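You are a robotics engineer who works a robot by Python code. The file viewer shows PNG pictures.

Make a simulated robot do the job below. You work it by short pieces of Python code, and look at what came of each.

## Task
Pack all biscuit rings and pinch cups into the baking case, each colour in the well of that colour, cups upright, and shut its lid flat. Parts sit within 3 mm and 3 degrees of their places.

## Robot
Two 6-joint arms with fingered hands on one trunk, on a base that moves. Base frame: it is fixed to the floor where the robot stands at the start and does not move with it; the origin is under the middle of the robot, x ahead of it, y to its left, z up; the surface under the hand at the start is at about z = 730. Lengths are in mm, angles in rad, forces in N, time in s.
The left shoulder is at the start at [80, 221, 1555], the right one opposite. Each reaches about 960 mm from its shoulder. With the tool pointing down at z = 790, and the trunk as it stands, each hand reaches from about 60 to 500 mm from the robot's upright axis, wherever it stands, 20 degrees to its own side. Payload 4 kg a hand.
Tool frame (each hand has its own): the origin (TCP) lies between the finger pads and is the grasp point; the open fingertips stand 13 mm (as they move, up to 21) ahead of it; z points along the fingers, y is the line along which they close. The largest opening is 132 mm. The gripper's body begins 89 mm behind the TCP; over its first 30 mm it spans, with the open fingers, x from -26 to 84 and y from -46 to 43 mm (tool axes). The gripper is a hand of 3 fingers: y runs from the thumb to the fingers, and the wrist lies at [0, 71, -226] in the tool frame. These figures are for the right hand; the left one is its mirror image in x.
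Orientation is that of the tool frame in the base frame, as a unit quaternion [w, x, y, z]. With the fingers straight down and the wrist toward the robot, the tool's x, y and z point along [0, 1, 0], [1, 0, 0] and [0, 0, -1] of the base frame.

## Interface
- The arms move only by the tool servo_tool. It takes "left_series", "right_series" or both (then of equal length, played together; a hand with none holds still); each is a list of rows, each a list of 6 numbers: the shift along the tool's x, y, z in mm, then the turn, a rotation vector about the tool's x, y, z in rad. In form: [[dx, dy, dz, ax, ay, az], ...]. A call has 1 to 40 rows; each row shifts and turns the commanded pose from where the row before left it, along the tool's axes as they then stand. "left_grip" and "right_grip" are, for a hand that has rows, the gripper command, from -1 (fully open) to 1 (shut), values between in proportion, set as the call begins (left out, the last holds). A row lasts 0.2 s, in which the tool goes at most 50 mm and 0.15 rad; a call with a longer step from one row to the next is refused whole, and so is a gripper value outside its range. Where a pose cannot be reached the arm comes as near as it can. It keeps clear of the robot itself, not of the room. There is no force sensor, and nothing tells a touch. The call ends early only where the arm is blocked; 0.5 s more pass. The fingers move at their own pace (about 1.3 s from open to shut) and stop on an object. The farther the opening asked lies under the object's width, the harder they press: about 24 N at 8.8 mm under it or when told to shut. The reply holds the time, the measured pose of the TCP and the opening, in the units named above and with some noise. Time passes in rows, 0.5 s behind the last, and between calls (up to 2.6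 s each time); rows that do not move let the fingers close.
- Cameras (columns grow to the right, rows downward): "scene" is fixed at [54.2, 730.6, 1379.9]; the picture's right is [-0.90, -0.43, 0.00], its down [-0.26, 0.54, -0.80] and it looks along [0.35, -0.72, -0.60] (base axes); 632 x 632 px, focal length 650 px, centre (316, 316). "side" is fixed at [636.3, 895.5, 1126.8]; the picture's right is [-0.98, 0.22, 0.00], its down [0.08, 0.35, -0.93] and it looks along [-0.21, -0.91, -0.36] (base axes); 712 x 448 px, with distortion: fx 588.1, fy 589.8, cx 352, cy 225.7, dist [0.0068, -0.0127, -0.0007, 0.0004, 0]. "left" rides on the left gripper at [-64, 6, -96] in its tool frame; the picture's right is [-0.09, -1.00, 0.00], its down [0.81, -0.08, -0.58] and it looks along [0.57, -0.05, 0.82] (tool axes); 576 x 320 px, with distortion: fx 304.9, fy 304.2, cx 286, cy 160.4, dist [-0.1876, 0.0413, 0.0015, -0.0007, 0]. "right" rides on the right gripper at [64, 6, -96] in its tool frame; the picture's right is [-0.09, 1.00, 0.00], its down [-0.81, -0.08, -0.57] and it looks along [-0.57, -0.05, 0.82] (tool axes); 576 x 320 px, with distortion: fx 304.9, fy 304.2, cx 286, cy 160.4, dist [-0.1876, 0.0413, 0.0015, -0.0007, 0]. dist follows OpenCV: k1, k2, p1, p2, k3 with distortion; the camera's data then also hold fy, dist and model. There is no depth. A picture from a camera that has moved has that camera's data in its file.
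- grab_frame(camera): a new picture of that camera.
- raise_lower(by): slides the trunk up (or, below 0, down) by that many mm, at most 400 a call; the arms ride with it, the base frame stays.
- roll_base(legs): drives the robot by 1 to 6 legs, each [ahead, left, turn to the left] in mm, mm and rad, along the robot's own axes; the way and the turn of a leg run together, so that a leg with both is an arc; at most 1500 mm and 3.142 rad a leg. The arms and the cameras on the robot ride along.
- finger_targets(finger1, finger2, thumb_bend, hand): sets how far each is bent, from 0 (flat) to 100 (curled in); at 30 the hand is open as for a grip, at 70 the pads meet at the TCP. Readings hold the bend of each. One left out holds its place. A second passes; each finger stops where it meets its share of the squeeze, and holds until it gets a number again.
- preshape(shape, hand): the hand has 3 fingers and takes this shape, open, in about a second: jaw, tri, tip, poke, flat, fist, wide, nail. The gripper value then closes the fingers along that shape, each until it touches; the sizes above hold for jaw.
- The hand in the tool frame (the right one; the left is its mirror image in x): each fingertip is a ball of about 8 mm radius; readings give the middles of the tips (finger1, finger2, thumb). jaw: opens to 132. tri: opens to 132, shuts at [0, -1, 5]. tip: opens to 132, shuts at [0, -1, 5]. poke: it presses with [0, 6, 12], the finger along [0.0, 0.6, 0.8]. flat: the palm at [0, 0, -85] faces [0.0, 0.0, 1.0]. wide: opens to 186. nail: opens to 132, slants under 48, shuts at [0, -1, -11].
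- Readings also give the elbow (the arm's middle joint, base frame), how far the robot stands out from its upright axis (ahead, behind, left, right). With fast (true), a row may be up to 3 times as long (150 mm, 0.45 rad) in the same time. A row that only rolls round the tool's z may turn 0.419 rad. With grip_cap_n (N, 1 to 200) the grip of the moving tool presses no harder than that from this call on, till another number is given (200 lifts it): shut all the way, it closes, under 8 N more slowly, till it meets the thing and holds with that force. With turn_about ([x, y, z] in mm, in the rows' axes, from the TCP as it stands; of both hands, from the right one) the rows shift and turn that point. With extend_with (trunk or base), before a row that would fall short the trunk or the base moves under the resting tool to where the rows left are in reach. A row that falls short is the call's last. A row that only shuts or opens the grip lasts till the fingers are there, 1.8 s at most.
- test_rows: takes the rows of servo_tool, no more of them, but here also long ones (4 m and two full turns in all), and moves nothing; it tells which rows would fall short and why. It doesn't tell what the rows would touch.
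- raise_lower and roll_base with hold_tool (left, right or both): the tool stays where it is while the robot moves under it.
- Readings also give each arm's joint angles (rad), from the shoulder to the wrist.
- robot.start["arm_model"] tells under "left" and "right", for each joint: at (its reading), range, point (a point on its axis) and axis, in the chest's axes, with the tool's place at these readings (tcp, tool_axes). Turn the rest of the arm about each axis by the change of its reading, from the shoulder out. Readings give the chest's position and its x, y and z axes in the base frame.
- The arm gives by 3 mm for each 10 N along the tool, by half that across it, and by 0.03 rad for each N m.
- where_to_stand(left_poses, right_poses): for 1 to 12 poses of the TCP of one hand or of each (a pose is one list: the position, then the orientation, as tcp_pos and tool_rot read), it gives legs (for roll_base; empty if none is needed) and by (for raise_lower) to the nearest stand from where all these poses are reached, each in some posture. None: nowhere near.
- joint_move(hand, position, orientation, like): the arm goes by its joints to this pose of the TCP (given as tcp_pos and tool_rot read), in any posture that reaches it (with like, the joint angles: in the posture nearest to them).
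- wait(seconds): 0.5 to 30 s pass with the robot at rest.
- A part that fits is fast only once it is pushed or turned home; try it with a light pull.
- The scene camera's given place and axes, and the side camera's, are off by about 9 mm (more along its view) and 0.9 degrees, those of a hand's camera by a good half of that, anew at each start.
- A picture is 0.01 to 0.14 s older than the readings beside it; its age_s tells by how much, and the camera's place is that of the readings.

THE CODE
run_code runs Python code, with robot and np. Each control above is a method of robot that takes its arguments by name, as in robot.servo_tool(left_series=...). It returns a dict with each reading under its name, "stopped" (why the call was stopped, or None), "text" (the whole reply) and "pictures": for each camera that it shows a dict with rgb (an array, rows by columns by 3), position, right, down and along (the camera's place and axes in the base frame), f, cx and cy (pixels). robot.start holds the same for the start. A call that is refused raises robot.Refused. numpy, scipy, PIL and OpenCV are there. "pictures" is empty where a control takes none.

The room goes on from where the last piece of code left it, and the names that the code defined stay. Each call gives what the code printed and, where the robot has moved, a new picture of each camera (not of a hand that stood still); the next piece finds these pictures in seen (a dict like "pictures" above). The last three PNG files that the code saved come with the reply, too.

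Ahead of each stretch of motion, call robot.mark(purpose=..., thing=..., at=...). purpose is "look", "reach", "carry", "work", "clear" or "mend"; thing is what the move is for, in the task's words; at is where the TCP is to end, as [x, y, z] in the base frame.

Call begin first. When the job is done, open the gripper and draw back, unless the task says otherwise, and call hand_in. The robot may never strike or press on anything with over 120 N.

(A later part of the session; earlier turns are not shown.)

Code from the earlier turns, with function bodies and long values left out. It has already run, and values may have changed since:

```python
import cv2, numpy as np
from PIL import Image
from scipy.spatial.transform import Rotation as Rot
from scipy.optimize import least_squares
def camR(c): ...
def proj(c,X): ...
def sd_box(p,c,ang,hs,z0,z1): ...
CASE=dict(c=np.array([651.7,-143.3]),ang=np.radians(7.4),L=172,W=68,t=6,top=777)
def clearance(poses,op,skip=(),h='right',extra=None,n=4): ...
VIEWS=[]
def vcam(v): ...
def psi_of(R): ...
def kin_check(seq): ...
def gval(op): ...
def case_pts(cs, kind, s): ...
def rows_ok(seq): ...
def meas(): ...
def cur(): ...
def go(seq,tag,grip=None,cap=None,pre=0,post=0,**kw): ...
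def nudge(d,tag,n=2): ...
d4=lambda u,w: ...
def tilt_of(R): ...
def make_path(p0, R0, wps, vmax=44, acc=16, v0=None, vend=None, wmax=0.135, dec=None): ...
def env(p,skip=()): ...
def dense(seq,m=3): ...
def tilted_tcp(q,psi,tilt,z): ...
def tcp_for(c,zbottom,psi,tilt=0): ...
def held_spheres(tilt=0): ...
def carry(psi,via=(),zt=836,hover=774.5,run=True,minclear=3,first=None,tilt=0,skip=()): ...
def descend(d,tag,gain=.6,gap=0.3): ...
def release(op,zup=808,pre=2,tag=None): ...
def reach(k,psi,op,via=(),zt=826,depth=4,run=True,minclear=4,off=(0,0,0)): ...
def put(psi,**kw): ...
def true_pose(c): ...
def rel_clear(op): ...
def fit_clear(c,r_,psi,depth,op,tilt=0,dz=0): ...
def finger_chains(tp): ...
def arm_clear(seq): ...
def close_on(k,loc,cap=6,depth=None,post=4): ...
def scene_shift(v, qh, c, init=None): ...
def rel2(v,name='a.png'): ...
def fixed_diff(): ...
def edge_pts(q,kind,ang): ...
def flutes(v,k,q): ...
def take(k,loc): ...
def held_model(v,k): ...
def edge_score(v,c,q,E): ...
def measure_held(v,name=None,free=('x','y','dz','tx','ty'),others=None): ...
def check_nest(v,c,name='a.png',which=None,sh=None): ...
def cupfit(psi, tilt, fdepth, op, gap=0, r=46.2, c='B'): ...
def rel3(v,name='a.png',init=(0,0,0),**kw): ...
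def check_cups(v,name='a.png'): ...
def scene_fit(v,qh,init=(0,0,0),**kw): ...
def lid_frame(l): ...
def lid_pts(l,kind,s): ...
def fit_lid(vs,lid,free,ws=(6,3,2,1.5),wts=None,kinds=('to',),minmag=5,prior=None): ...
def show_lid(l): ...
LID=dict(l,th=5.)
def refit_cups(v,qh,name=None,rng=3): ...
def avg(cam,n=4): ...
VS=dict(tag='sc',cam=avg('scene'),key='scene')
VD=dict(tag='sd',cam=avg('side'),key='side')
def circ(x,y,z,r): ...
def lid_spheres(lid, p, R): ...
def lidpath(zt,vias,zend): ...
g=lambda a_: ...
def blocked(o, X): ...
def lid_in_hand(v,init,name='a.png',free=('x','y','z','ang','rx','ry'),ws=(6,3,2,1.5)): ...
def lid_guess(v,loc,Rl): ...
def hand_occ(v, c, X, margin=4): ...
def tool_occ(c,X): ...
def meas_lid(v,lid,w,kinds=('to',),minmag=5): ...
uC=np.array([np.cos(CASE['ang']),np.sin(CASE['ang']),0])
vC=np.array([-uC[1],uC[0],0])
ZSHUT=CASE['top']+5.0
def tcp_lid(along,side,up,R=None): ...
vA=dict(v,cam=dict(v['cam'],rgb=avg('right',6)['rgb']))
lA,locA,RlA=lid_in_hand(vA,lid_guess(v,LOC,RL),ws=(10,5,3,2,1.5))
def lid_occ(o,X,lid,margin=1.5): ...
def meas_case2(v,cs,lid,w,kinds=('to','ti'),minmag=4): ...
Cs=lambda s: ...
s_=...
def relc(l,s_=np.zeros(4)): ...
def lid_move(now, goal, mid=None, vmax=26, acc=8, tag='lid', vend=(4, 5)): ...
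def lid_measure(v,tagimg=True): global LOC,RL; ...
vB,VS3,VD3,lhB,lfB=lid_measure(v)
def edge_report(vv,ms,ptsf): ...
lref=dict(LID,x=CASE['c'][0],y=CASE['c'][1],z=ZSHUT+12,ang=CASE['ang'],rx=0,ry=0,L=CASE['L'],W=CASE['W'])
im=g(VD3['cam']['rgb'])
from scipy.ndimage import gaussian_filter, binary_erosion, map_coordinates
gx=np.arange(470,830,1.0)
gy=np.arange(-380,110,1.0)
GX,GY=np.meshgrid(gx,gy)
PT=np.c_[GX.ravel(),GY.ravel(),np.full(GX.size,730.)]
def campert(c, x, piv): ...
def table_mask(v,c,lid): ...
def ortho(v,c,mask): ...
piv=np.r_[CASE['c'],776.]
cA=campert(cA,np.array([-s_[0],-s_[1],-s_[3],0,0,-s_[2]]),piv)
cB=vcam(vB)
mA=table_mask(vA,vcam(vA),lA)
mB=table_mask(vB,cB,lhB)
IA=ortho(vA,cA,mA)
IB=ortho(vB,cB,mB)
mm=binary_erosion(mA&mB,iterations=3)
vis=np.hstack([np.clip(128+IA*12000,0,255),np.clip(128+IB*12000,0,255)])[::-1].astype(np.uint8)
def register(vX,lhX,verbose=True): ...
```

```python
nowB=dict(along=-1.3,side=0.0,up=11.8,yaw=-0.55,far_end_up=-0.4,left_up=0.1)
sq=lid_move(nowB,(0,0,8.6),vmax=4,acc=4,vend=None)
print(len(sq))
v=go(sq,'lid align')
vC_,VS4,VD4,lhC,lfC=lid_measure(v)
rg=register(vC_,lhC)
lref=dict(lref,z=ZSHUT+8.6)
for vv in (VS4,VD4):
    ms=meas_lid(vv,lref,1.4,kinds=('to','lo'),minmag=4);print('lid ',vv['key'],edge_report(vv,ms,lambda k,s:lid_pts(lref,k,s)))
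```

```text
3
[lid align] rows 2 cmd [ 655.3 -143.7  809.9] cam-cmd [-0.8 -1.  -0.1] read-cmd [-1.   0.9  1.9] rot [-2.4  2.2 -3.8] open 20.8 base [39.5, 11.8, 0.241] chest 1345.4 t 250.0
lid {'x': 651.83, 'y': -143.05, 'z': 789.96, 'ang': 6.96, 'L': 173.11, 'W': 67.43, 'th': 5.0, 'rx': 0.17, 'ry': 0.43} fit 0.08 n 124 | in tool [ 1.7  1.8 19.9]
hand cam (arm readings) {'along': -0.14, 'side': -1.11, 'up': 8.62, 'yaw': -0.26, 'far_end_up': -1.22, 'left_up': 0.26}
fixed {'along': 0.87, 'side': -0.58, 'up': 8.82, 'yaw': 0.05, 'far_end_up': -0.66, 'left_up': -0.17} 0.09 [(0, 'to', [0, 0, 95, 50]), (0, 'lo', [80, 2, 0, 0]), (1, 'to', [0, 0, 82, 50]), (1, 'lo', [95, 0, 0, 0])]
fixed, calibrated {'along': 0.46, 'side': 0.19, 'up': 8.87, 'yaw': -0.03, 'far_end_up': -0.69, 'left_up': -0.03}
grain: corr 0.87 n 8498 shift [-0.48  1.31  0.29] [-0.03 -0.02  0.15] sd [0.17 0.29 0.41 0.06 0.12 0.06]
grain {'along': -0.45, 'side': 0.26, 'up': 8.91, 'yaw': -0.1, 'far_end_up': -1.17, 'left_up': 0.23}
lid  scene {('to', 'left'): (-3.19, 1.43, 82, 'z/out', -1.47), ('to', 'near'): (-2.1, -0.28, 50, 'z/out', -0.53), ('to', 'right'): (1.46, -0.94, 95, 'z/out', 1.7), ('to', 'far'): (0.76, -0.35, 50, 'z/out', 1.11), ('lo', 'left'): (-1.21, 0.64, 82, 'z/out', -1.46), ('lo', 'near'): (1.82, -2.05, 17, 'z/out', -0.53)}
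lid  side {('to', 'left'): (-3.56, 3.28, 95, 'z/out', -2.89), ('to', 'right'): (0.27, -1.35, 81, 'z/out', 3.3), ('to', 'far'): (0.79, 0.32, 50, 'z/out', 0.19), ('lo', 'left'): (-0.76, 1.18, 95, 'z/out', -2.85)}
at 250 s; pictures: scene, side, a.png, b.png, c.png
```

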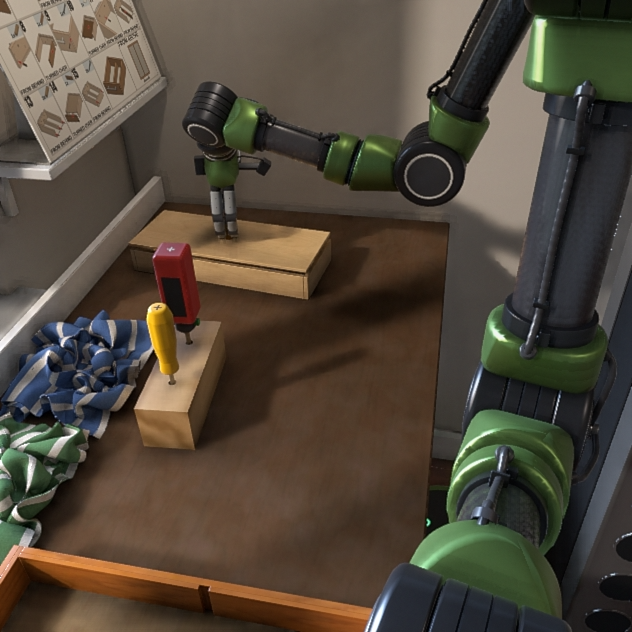

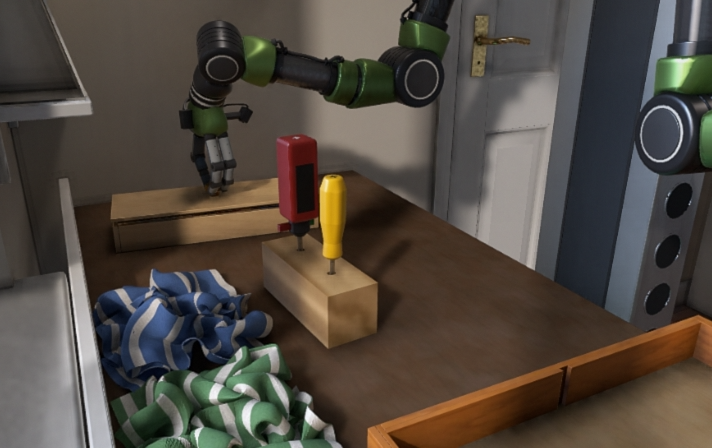

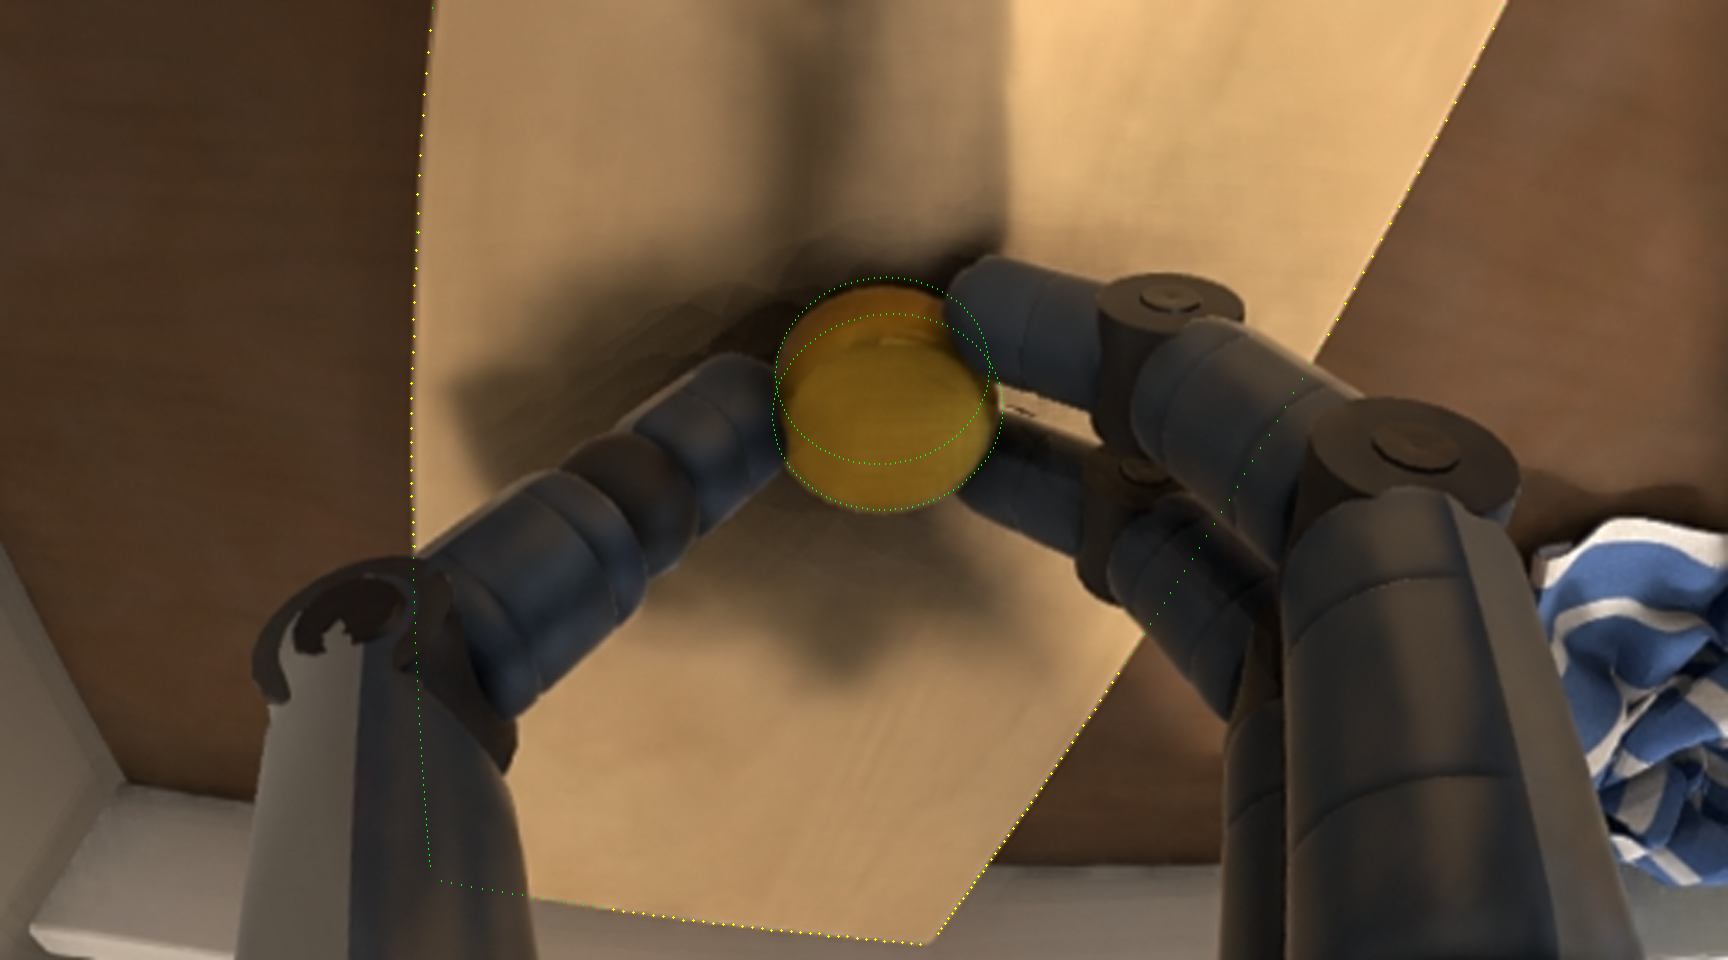

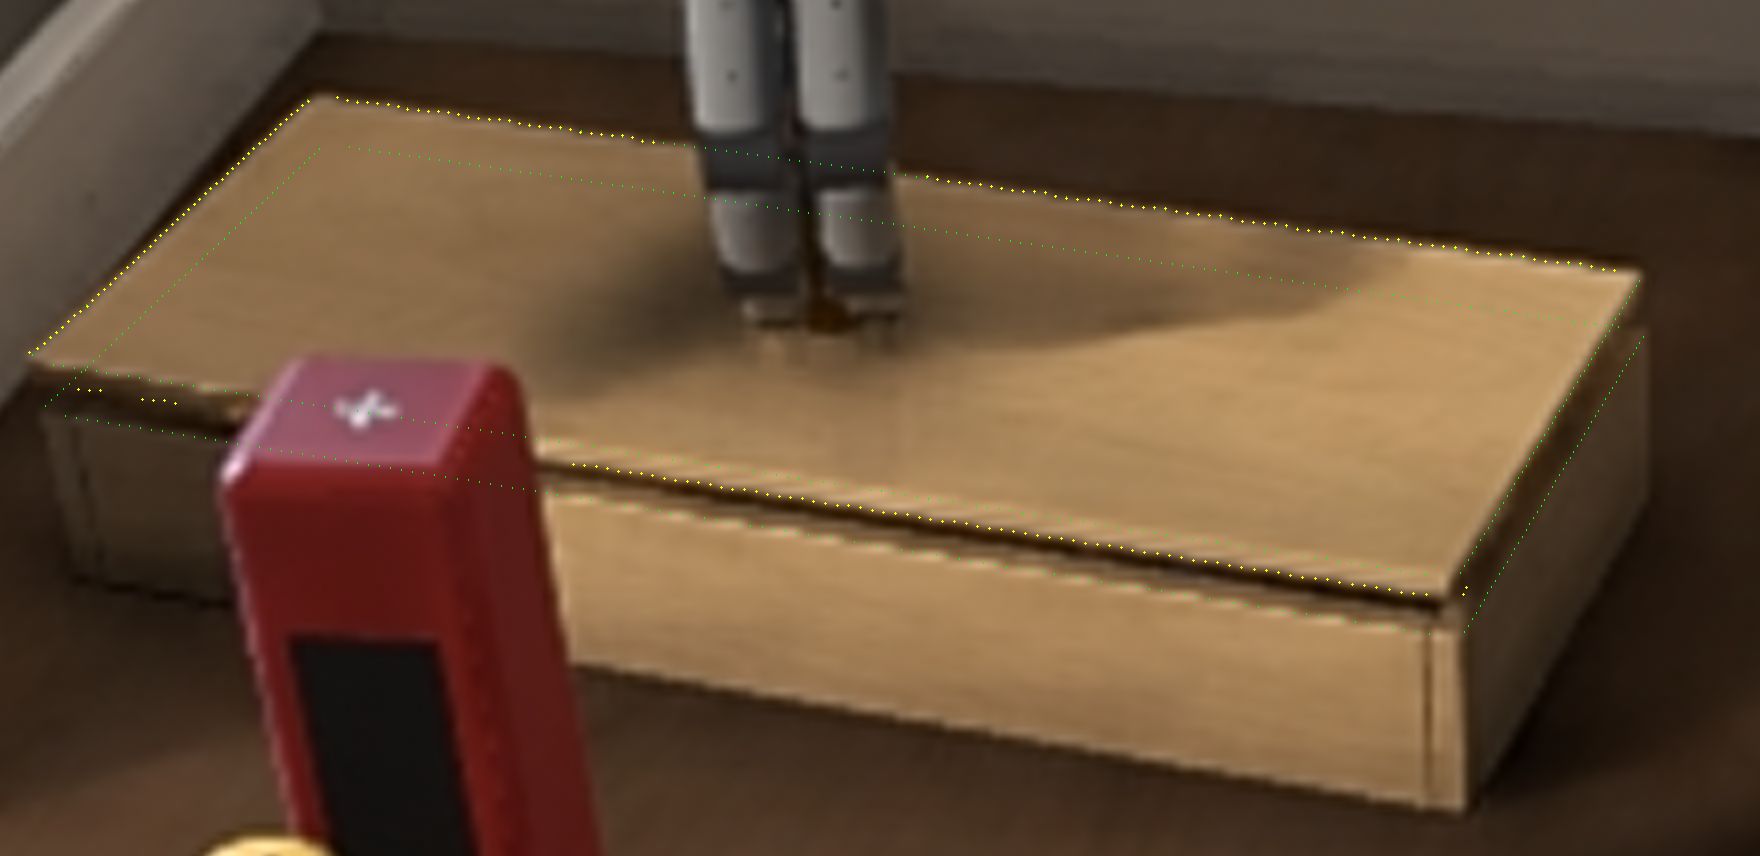

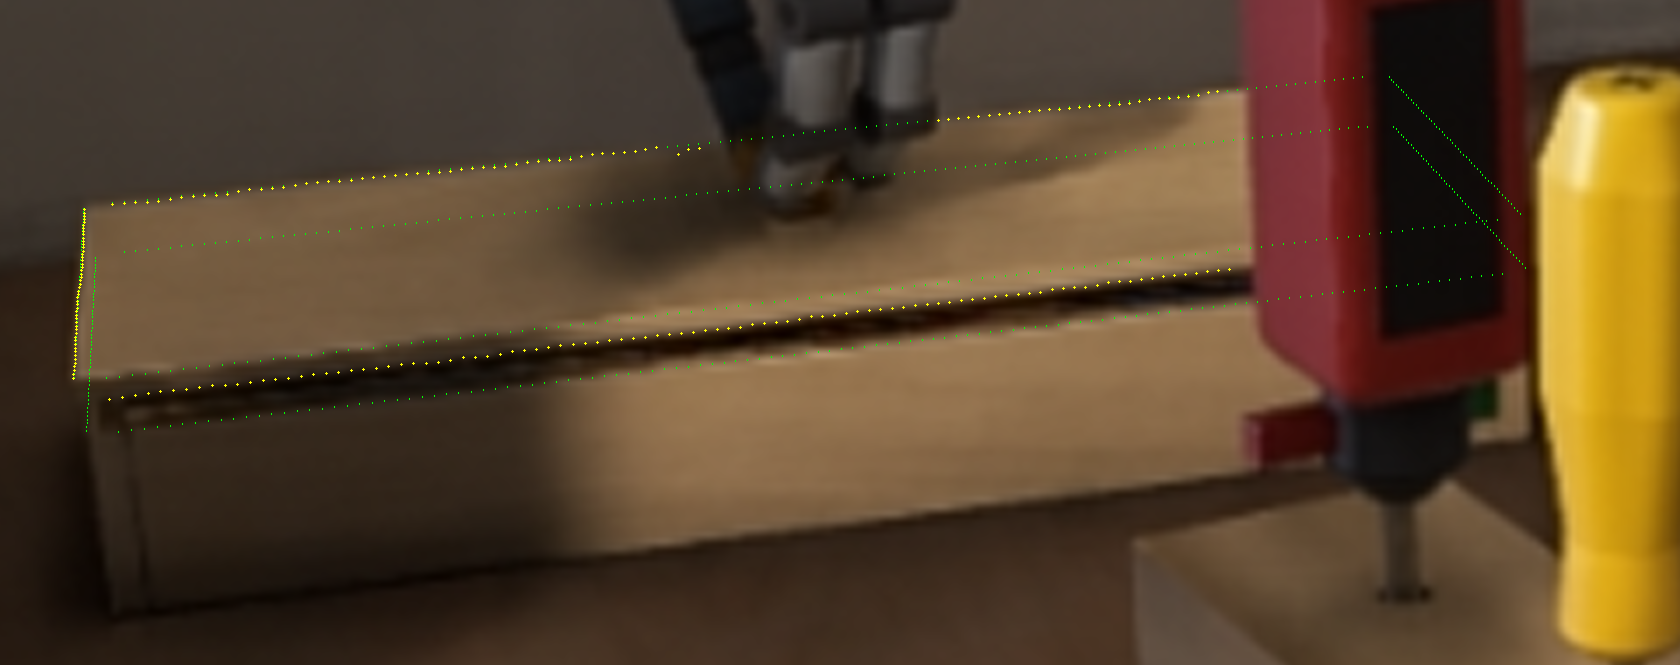

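```python
p,R=cur()
dd=-0.6*uC
rv=vC*(-0.6/173)
R1=Rot.from_rotvec(rv).as_matrix()@R
robot.mark(purpose='carry',thing='lid of the baking case',at=(p+dd+[0,0,-10]).round().tolist())
sq=[(p,R)]+[(p+dd+[0,0,-z_],R1) for z_ in (0.8,3.0,5.6,8.2,10.0)]
v=go(sq,'lid down')
vD_,VS5,VD5,lhD,lfD=lid_measure(v)
rg=register(vD_,lhD)
```

```text
[lid down] rows 5 cmd [ 654.7 -143.8  799.9] cam-cmd [-1.9 -1.4  2. ] read-cmd [-0.7  1.4  3.2] rot [-2.8  2.2 -3.7] open 20.9 base [39.4, 11.8, 0.241] chest 1345.5 t 251.3
lid {'x': 651.06, 'y': -143.43, 'z': 782.22, 'ang': 7.14, 'L': 173.11, 'W': 67.43, 'th': 5.0, 'rx': 0.04, 'ry': 0.07} fit 0.07 n 125 | in tool [ 0.9  1.4 19.7]
hand cam (arm readings) {'along': -0.95, 'side': -1.39, 'up': 0.89, 'yaw': -0.08, 'far_end_up': -0.2, 'left_up': 0.06}
fixed {'along': -0.17, 'side': -3.01, 'up': 1.03, 'yaw': 0.34, 'far_end_up': 1.04, 'left_up': 0.58} 0.13 [(0, 'to', [0, 0, 95, 50]), (0, 'lo', [79, 47, 0, 0]), (1, 'to', [0, 0, 76, 50]), (1, 'lo', [74, 0, 0, 0])]
fixed, calibrated {'along': -0.58, 'side': -2.24, 'up': 1.08, 'yaw': 0.26, 'far_end_up': 1.01, 'left_up': 0.72}
grain: corr 0.84 n 8023 shift [ 0.55  1.18 -0.16] [-0.12 -0.06  0.05] sd [0.16 0.29 0.41 0.07 0.12 0.06]
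grain {'along': -0.25, 'side': -0.29, 'up': 0.72, 'yaw': -0.03, 'far_end_up': -0.07, 'left_up': -0.09}
at 251 s; pictures: scene, right, side, a.png, b.png, c.png
```

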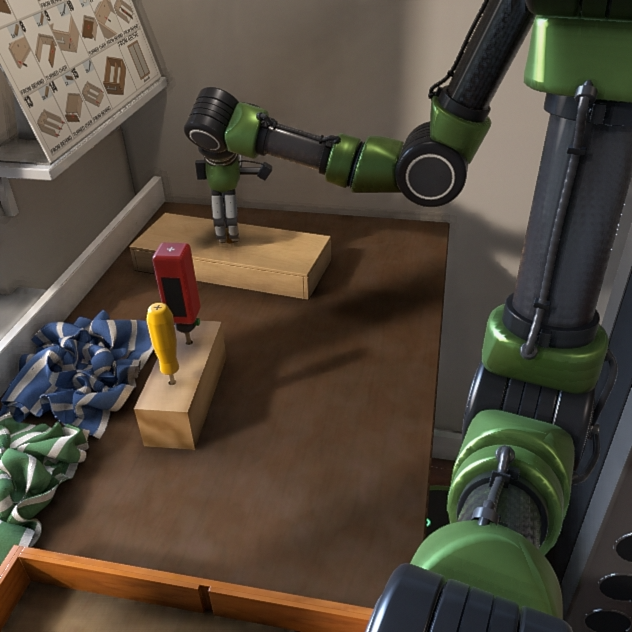

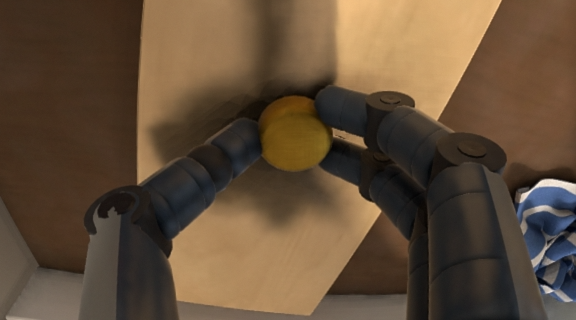

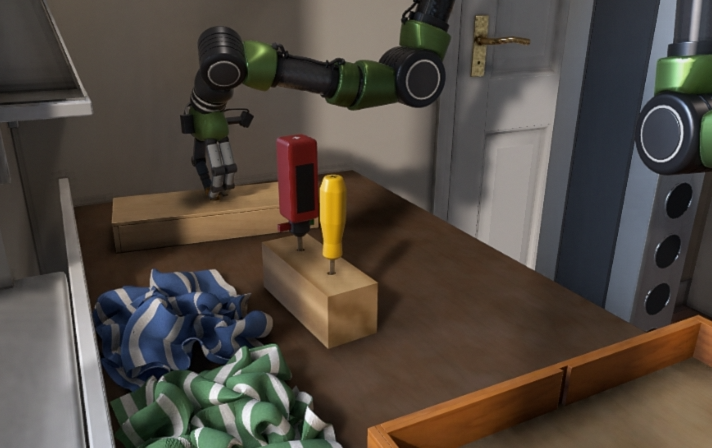

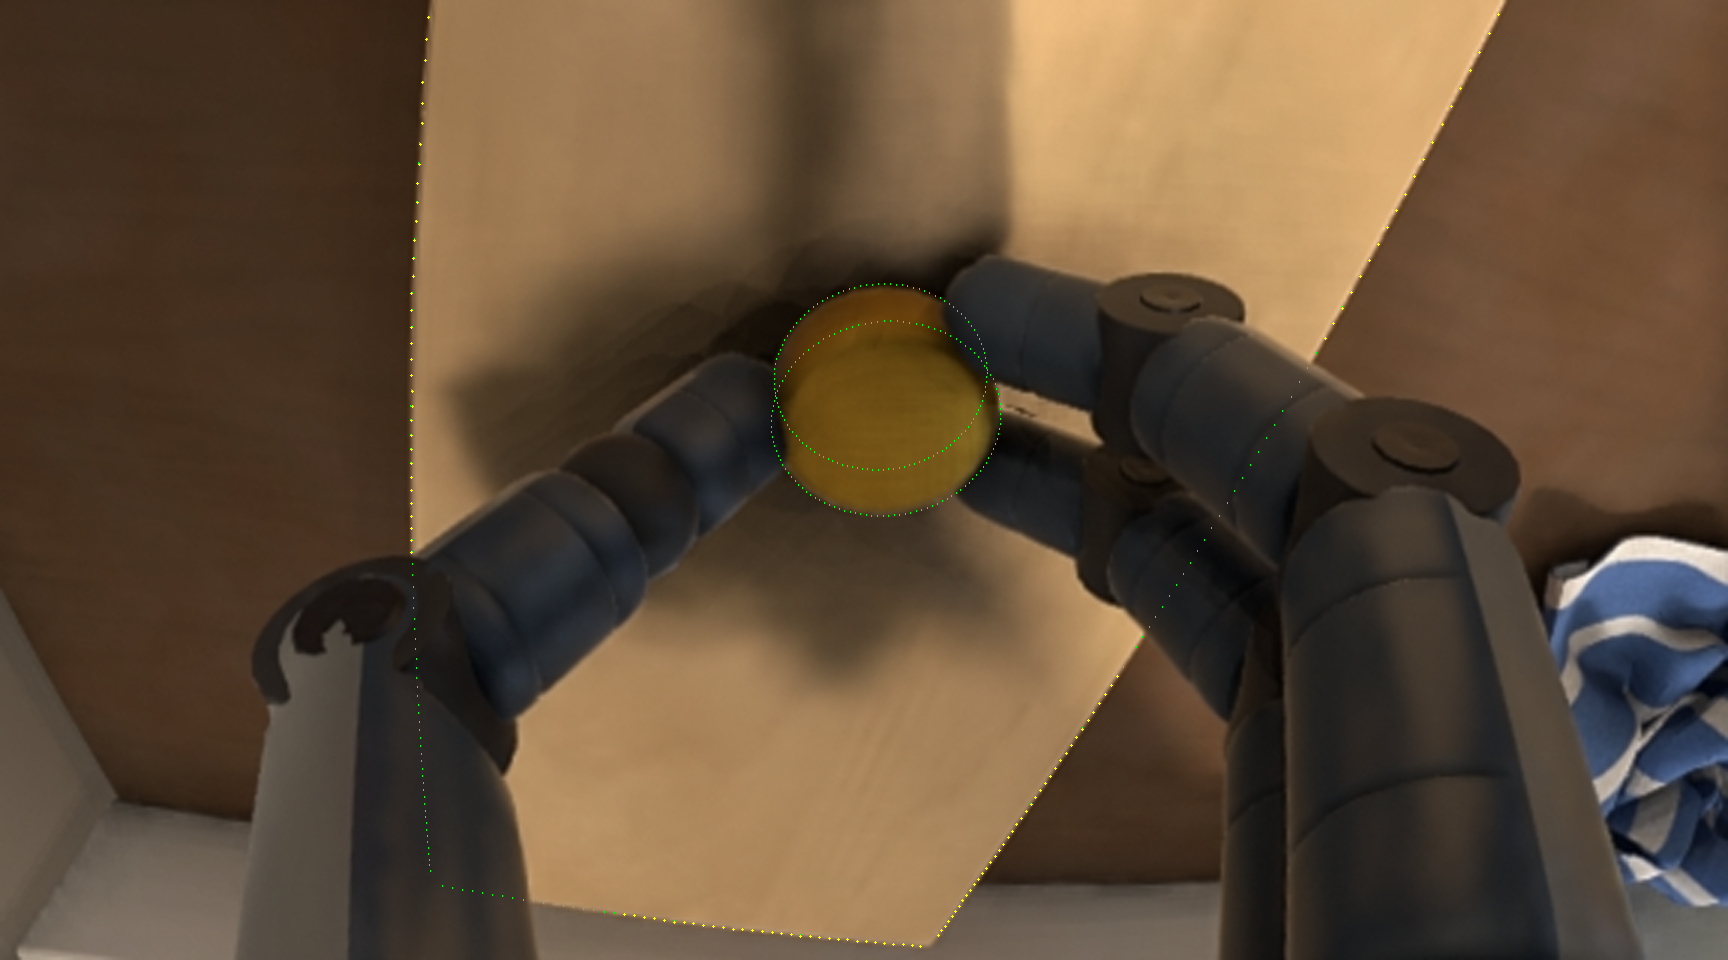

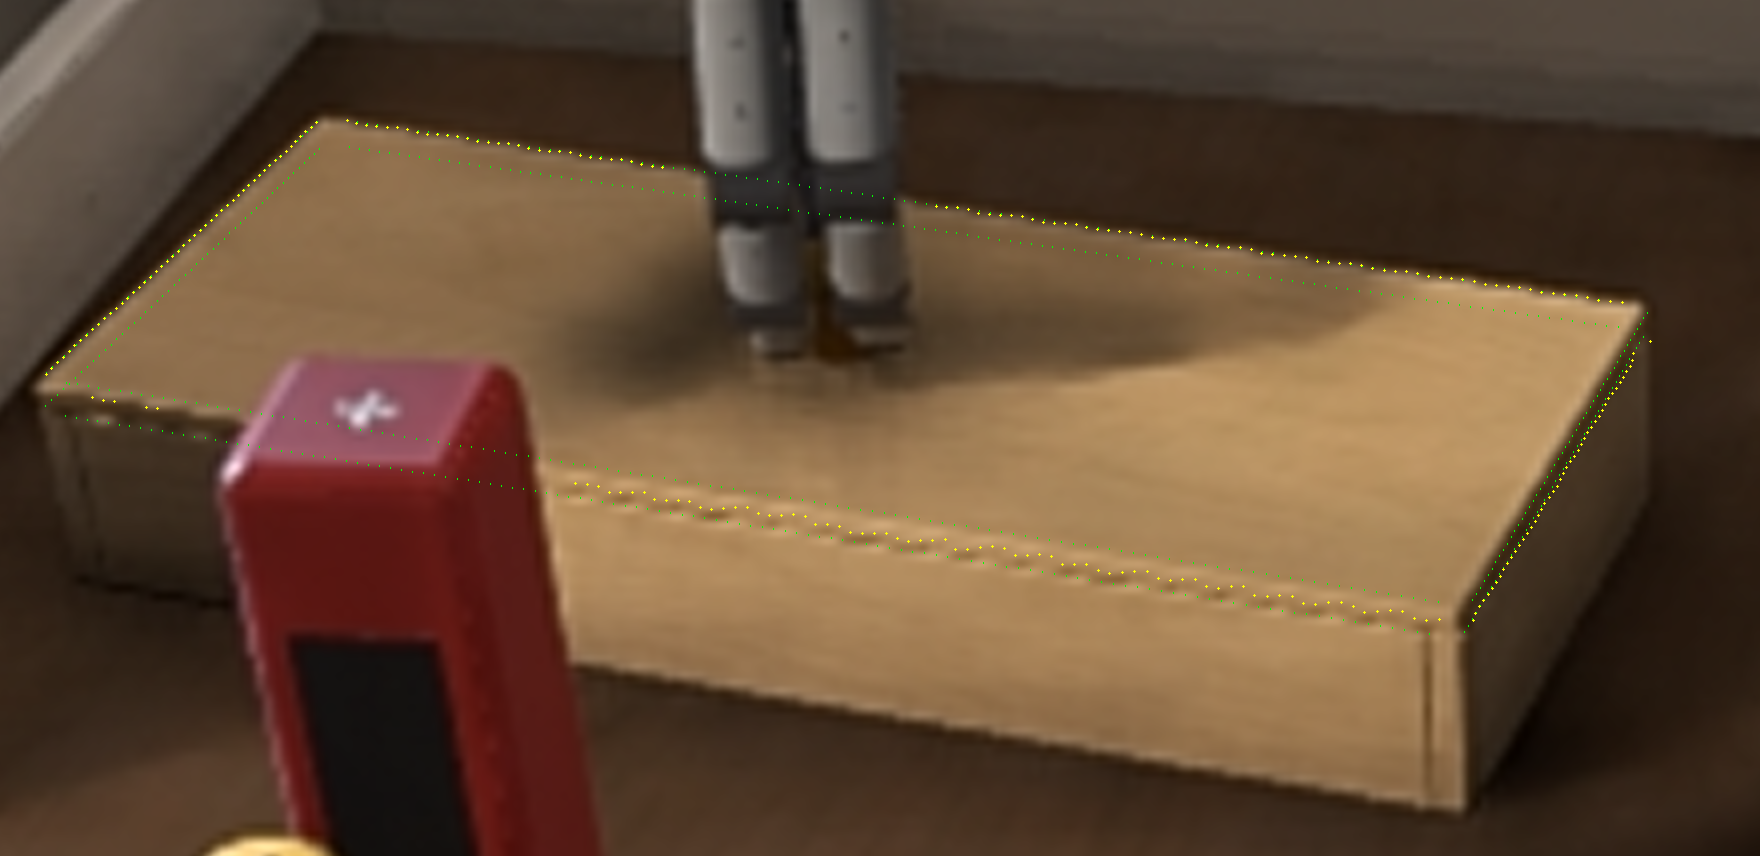

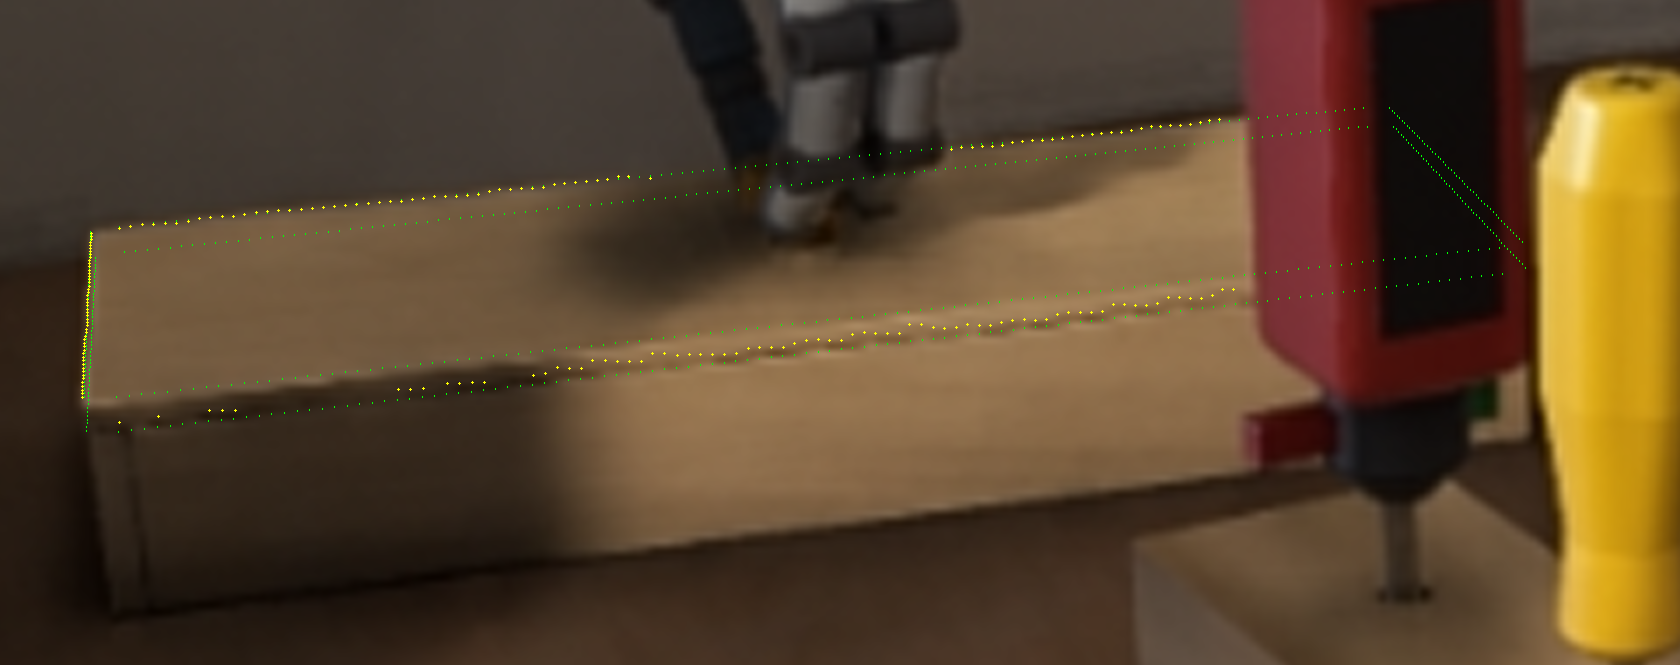

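```python
p,R=cur()
robot.mark(purpose='work',thing='lid of the baking case',at=(p+[0,0,-3.5]).round().tolist())
v=go([(p,R),(p+[0,0,-1.8],R),(p+[0,0,-3.5],R)],'lid press')
vE_,VS6,VD6,lhE,lfE=lid_measure(v,tagimg=False)
rg=register(vE_,lhE)
lref=dict(lref,z=ZSHUT)
for nm,vvs in (('before',(VS5,VD5)),('after',(VS6,VD6))):
    for vv in vvs:
        ms=meas_lid(vv,lref,1.4,kinds=('tb',),minmag=4);print(nm,vv['key'],edge_report(vv,ms,lambda k,s:lid_pts(lref,k,s)))
im=g(VS6['cam']['rgb']);Image.fromarray(cv2.resize(im[205:305,125:345],None,fx=8,fy=8,interpolation=cv2.INTER_CUBIC)).save('a.png')
im=g(VD6['cam']['rgb']);Image.fromarray(cv2.resize(im[175:258,103:325],None,fx=8,fy=8,interpolation=cv2.INTER_CUBIC)).save('b.png')
```

```text
[lid press] rows 2 cmd [ 654.7 -143.8  796.4] cam-cmd [-1.6 -0.5  6.8] read-cmd [-1.2  1.6  6.1] rot [-3.3  0.7 -4. ] open 21.1 base [39.5, 11.8, 0.243] chest 1345.2 t 252.0
lid {'x': 650.83, 'y': -142.64, 'z': 784.09, 'ang': 7.03, 'L': 173.11, 'W': 67.43, 'th': 5.0, 'rx': -0.02, 'ry': -0.03} fit 0.07 n 125 | in tool [ 1.4  1.7 19.2]
hand cam (arm readings) {'along': -1.08, 'side': -0.58, 'up': 2.75, 'yaw': -0.19, 'far_end_up': 0.07, 'left_up': -0.03}
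fixed {'along': -0.17, 'side': -2.97, 'up': 1.05, 'yaw': 0.31, 'far_end_up': 0.99, 'left_up': 0.57} 0.13 [(0, 'to', [0, 0, 95, 50]), (0, 'lo', [80, 48, 0, 0]), (1, 'to', [0, 0, 78, 50]), (1, 'lo', [80, 0, 0, 0])]
fixed, calibrated {'along': -0.58, 'side': -2.2, 'up': 1.1, 'yaw': 0.23, 'far_end_up': 0.96, 'left_up': 0.71}
grain: corr 0.86 n 8033 shift [ 0.16  0.48 -1.65] [-0.08  0.03  0.09] sd [0.18 0.3  0.42 0.06 0.12 0.07]
grain {'along': -0.87, 'side': -0.12, 'up': 1.1, 'yaw': -0.1, 'far_end_up': -0.04, 'left_up': -0.12}
before scene {('to', 'right'): (3.38, 0.25, 95, 'z/out', 1.67), ('to', 'far'): (2.32, 0.12, 50, 'z/out', 1.1)}
before side {('to', 'right'): (4.76, 1.44, 82, 'z/out', 3.22), ('to', 'far'): (0.43, 0.09, 50, 'z/out', 0.19)}
after scene {('to', 'right'): (3.36, 0.25, 95, 'z/out', 1.67), ('to', 'far'): (2.31, 0.14, 50, 'z/out', 1.1)}
after side {('to', 'right'): (4.89, 1.29, 83, 'z/out', 3.22), ('to', 'far'): (0.42, 0.22, 50, 'z/out', 0.19)}
at 252 s; pictures: scene, side, a.png, b.png
```

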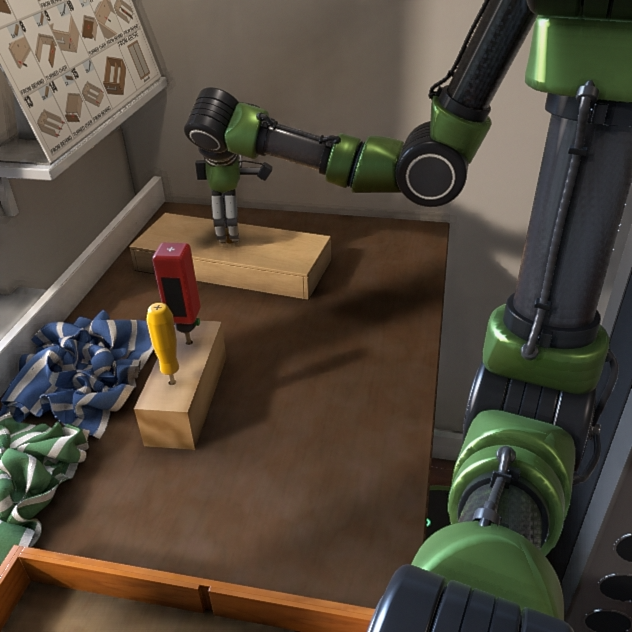

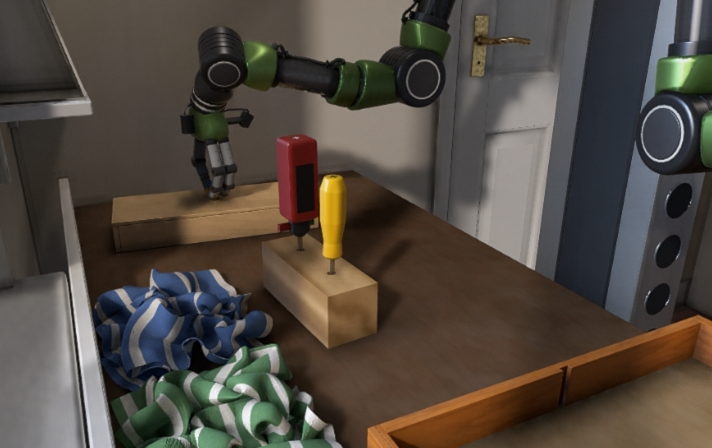

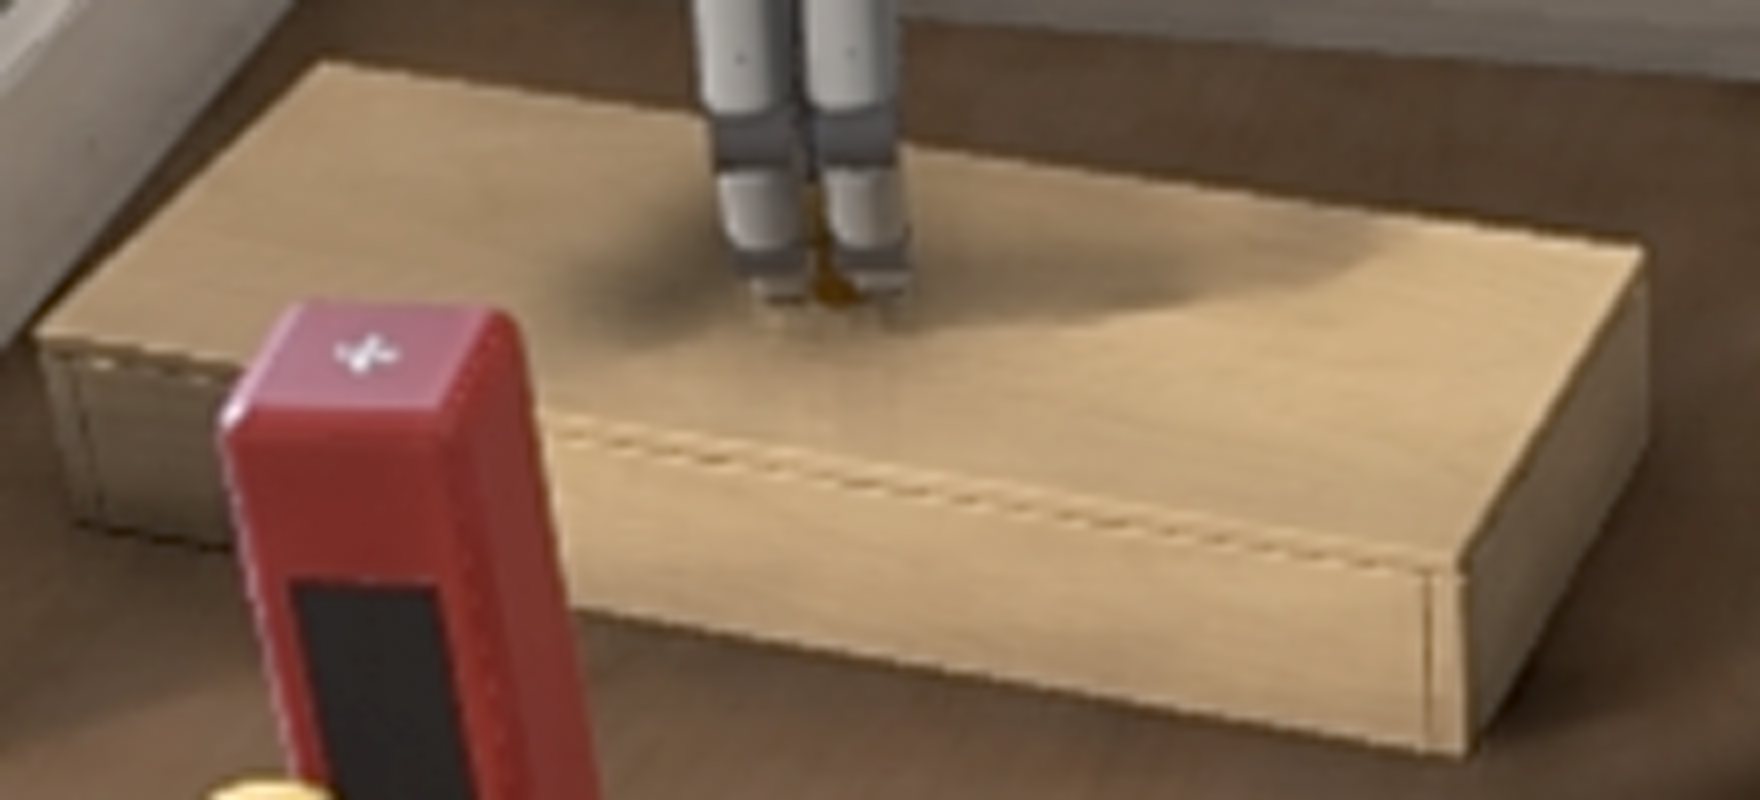

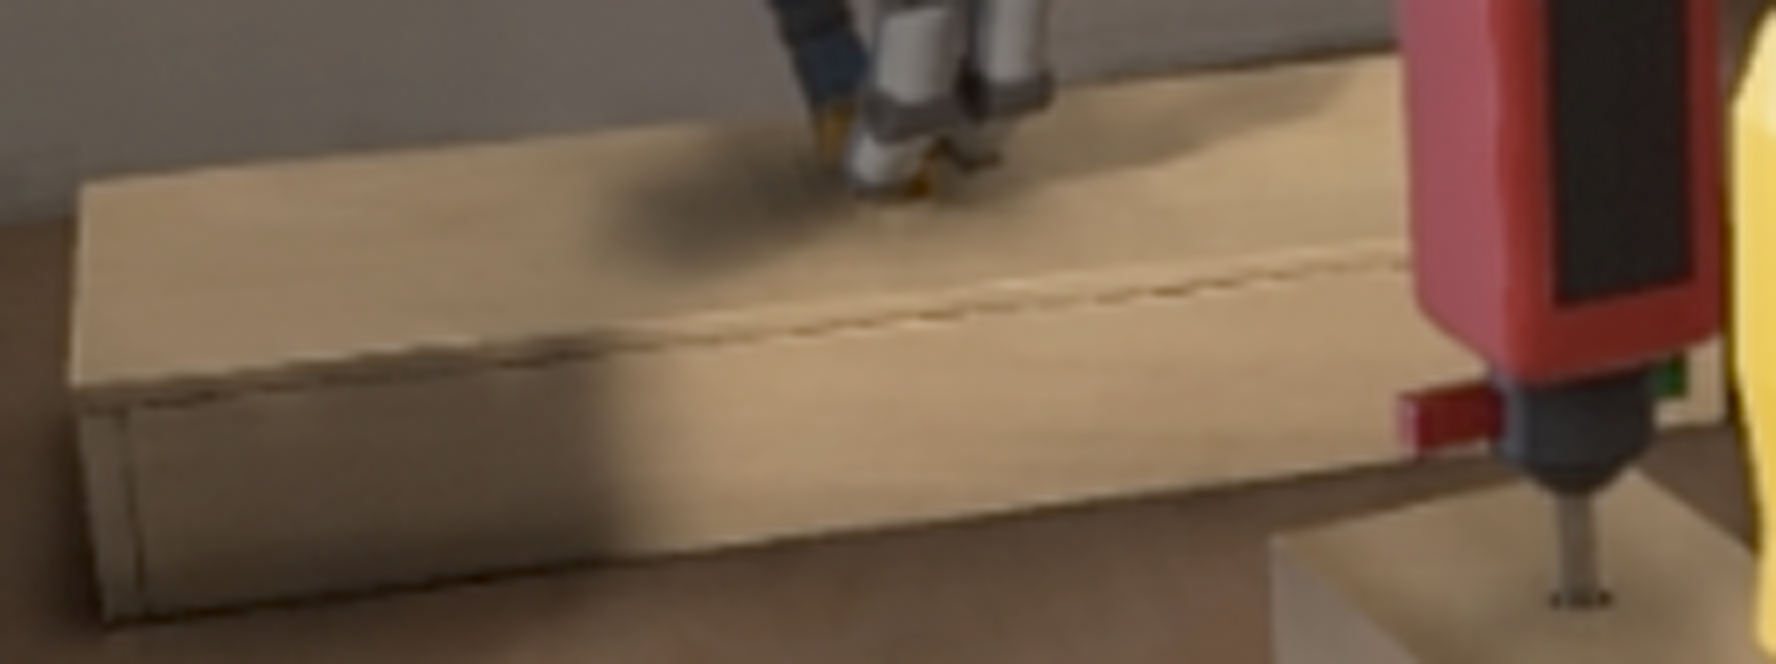

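```python
print(cur())
```

```text
(array([ 654.67560221, -143.79371185,  796.36854785]), array([[-0.87834141, -0.47791702, -0.01056827],
       [-0.47783672,  0.87712976,  0.04811909],
       [-0.01372719,  0.0473149 , -0.9987857 ]]))
at 252 s; pictures: none, as the robot has not moved
```

```python
p,R=cur();print(psi_of(R),tilt_of(R),meas()[0])
p1=p+np.array([0,0,5.0])
seqB=make_path(p1,R,[(p1[0],p1[1],872,psi_of(R),35,tilt_of(R)),(470,-190,900,135,0,0)],vmax=44,acc=14,v0=(9,12))
print(len(seqB))
for q,Rq in seqB: print(q.round(1),round(psi_of(Rq),1),round(tilt_of(Rq),1))
print(kin_check(seqB))
for op in (50,60,80,132): print(op,clearance(dense(seqB),op,skip=['lid']))
rows_ok([(p,R)]+seqB)
```

```text
118.58440558759182 -2.7119564563143466 [ 653.29231101 -143.25858918  802.85058032]
11
[ 654.7 -143.8  801.4] 118.6 -2.7
[ 654.7 -143.8  808.4] 118.6 -2.7
[ 654.7 -143.8  817.8] 118.6 -2.7
[ 654.7 -143.8  837.2] 118.6 -2.7
[ 642.  -147.   864.7] 119.7 -2.5
[ 605.8 -156.   879.3] 122.9 -2.0
[ 566.6 -165.8  885.4] 126.4 -1.4
[ 527.6 -175.6  891.3] 129.9 -0.8
[ 496.8 -183.3  895.9] 132.6 -0.4
[ 477.6 -188.1  898.8] 134.3 -0.1
[ 470. -190.  900.] 135.0 -0.0
joint margin 0.18, max joint step 0.16, min elbow bend 1.57
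50 [('case', (24.0, 0)), ('table', (55.9, 0)), ('shelf', (130.5, 9)), ('cloth', (170.8, 0))]
60 [('case', (19.5, 0)), ('table', (55.6, 0)), ('shelf', (130.5, 9)), ('cloth', (167.4, 0))]
80 [('case', (11.6, 0)), ('table', (55.1, 0)), ('shelf', (130.5, 9)), ('cloth', (160.9, 0))]
132 [('case', (9.2, 0)), ('table', (53.8, 0)), ('shelf', (130.5, 9)), ('cloth', (140.9, 0))]
at 252 s; pictures: scene, side
```

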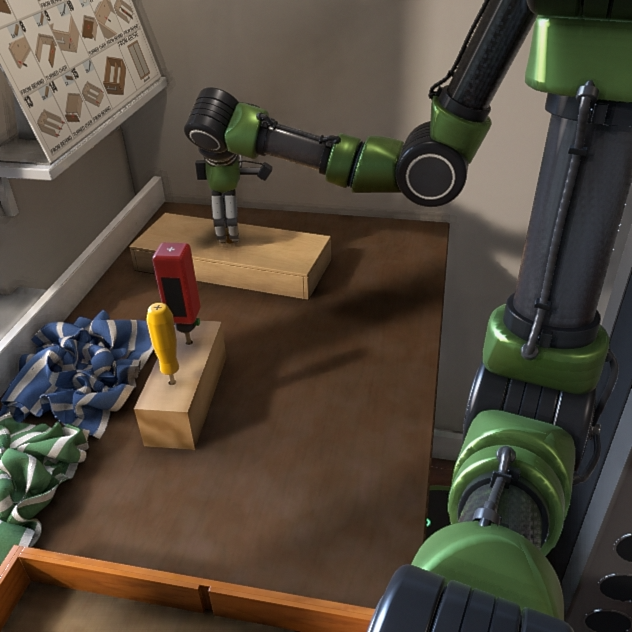

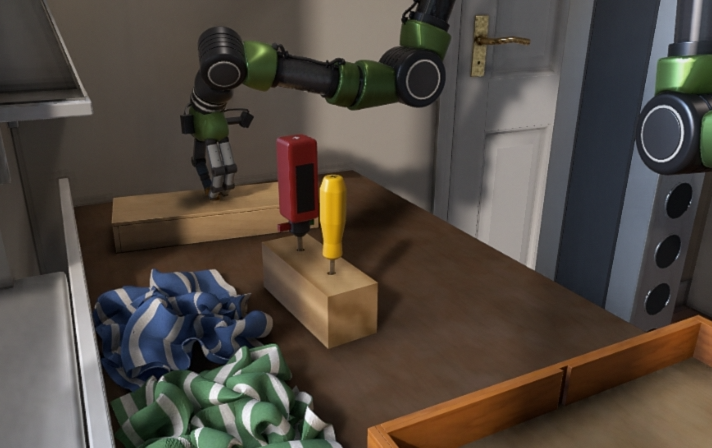

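```python
robot.mark(purpose='clear',thing='lid of the baking case',at=[470,-190,900])
va=nudge([0,0,5.0],'lid_ease',1)
p,R=cur()
seqB=make_path(p,R,[(p[0],p[1],872,psi_of(R),35,tilt_of(R)),(470,-190,900,135,0,0)],vmax=44,acc=14,v0=(9,12))
vb=go(seqB,'lid_clear',grip=gval(70),pre=3)
```

```text
[lid_ease] rows 1 cmd [ 654.7 -143.8  801.4] cam-cmd [-0.7  0.7  1.7] read-cmd [-1.1  1.7  1.6] rot [-2.7  5.9 -4.5] open 21.1 base [39.4, 11.8, 0.241] chest 1345.0 t 252.5
[lid_clear] rows 13 cmd [ 470. -190.  900.] cam-cmd [1.5 1.  0.4] read-cmd [1.4 2.6 1.2] rot [-1.  -1.9 -4.7] open 70.4 base [39.5, 11.8, 0.241] chest 1344.7 t 256.7
at 257 s; pictures: scene, right, side
```

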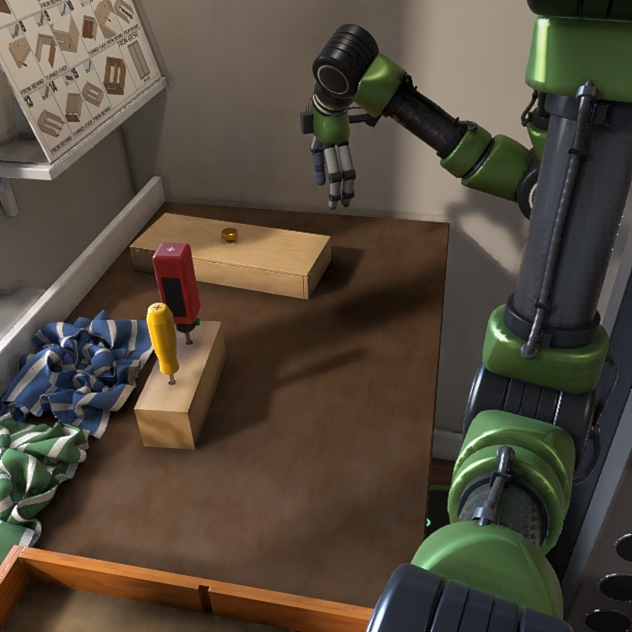

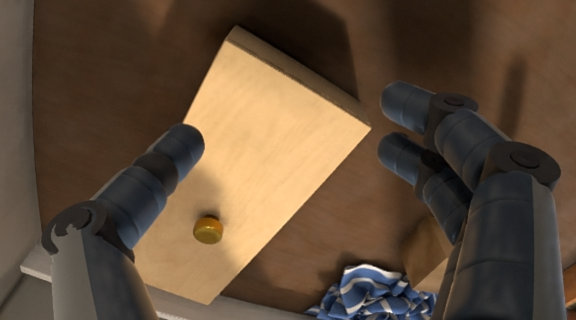

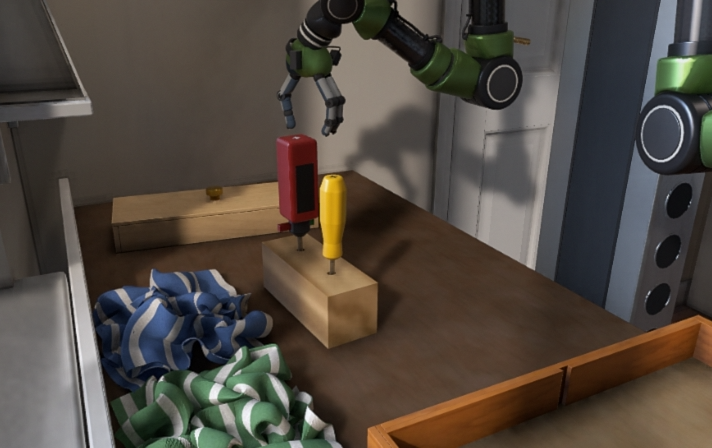

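```python
from PIL import Image
VS7=dict(tag='sc',cam=avg('scene',6),key='scene',r=vb['r']);VD7=dict(tag='sd',cam=avg('side',6),key='side',r=vb['r'])
for vv in (VS6,VS7,VD6,VD7):
    try: print(vv['key'],edge_report(vv,meas_lid(vv,lref,1.4,kinds=('tb',),minmag=4),lambda k,s:lid_pts(lref,k,s)))
    except Exception as e: print('err',e)
def cr(c,box,s):
    im=np.clip(np.asarray(c['rgb'],float),0,255)
    im=(255*(im/255)**0.7).astype(np.uint8)
    return Image.fromarray(im).crop(box).resize(((box[2]-box[0])*s,(box[3]-box[1])*s),Image.BICUBIC)
cr(VS7['cam'],(120,200,345,310),5).save('f_scene.png')
cr(VD7['cam'],(100,170,330,265),5).save('f_side.png')
cr(avg('right',6),(130,10,390,315),3).save('f_right.png')
```

```text
scene {('to', 'right'): (3.36, 0.25, 95, 'z/out', 1.67), ('to', 'far'): (2.31, 0.14, 50, 'z/out', 1.1)}
scene {('to', 'right'): (3.43, 0.21, 120, 'z/out', 1.67), ('to', 'far'): (2.34, 0.15, 50, 'z/out', 1.1)}
side {('to', 'right'): (4.89, 1.29, 83, 'z/out', 3.22), ('to', 'far'): (0.42, 0.22, 50, 'z/out', 0.19)}
side {('to', 'right'): (4.78, 1.17, 104, 'z/out', 3.22), ('to', 'far'): (0.42, 0.29, 50, 'z/out', 0.19)}
at 257 s; pictures: f_scene.png, f_side.png, f_right.png
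```

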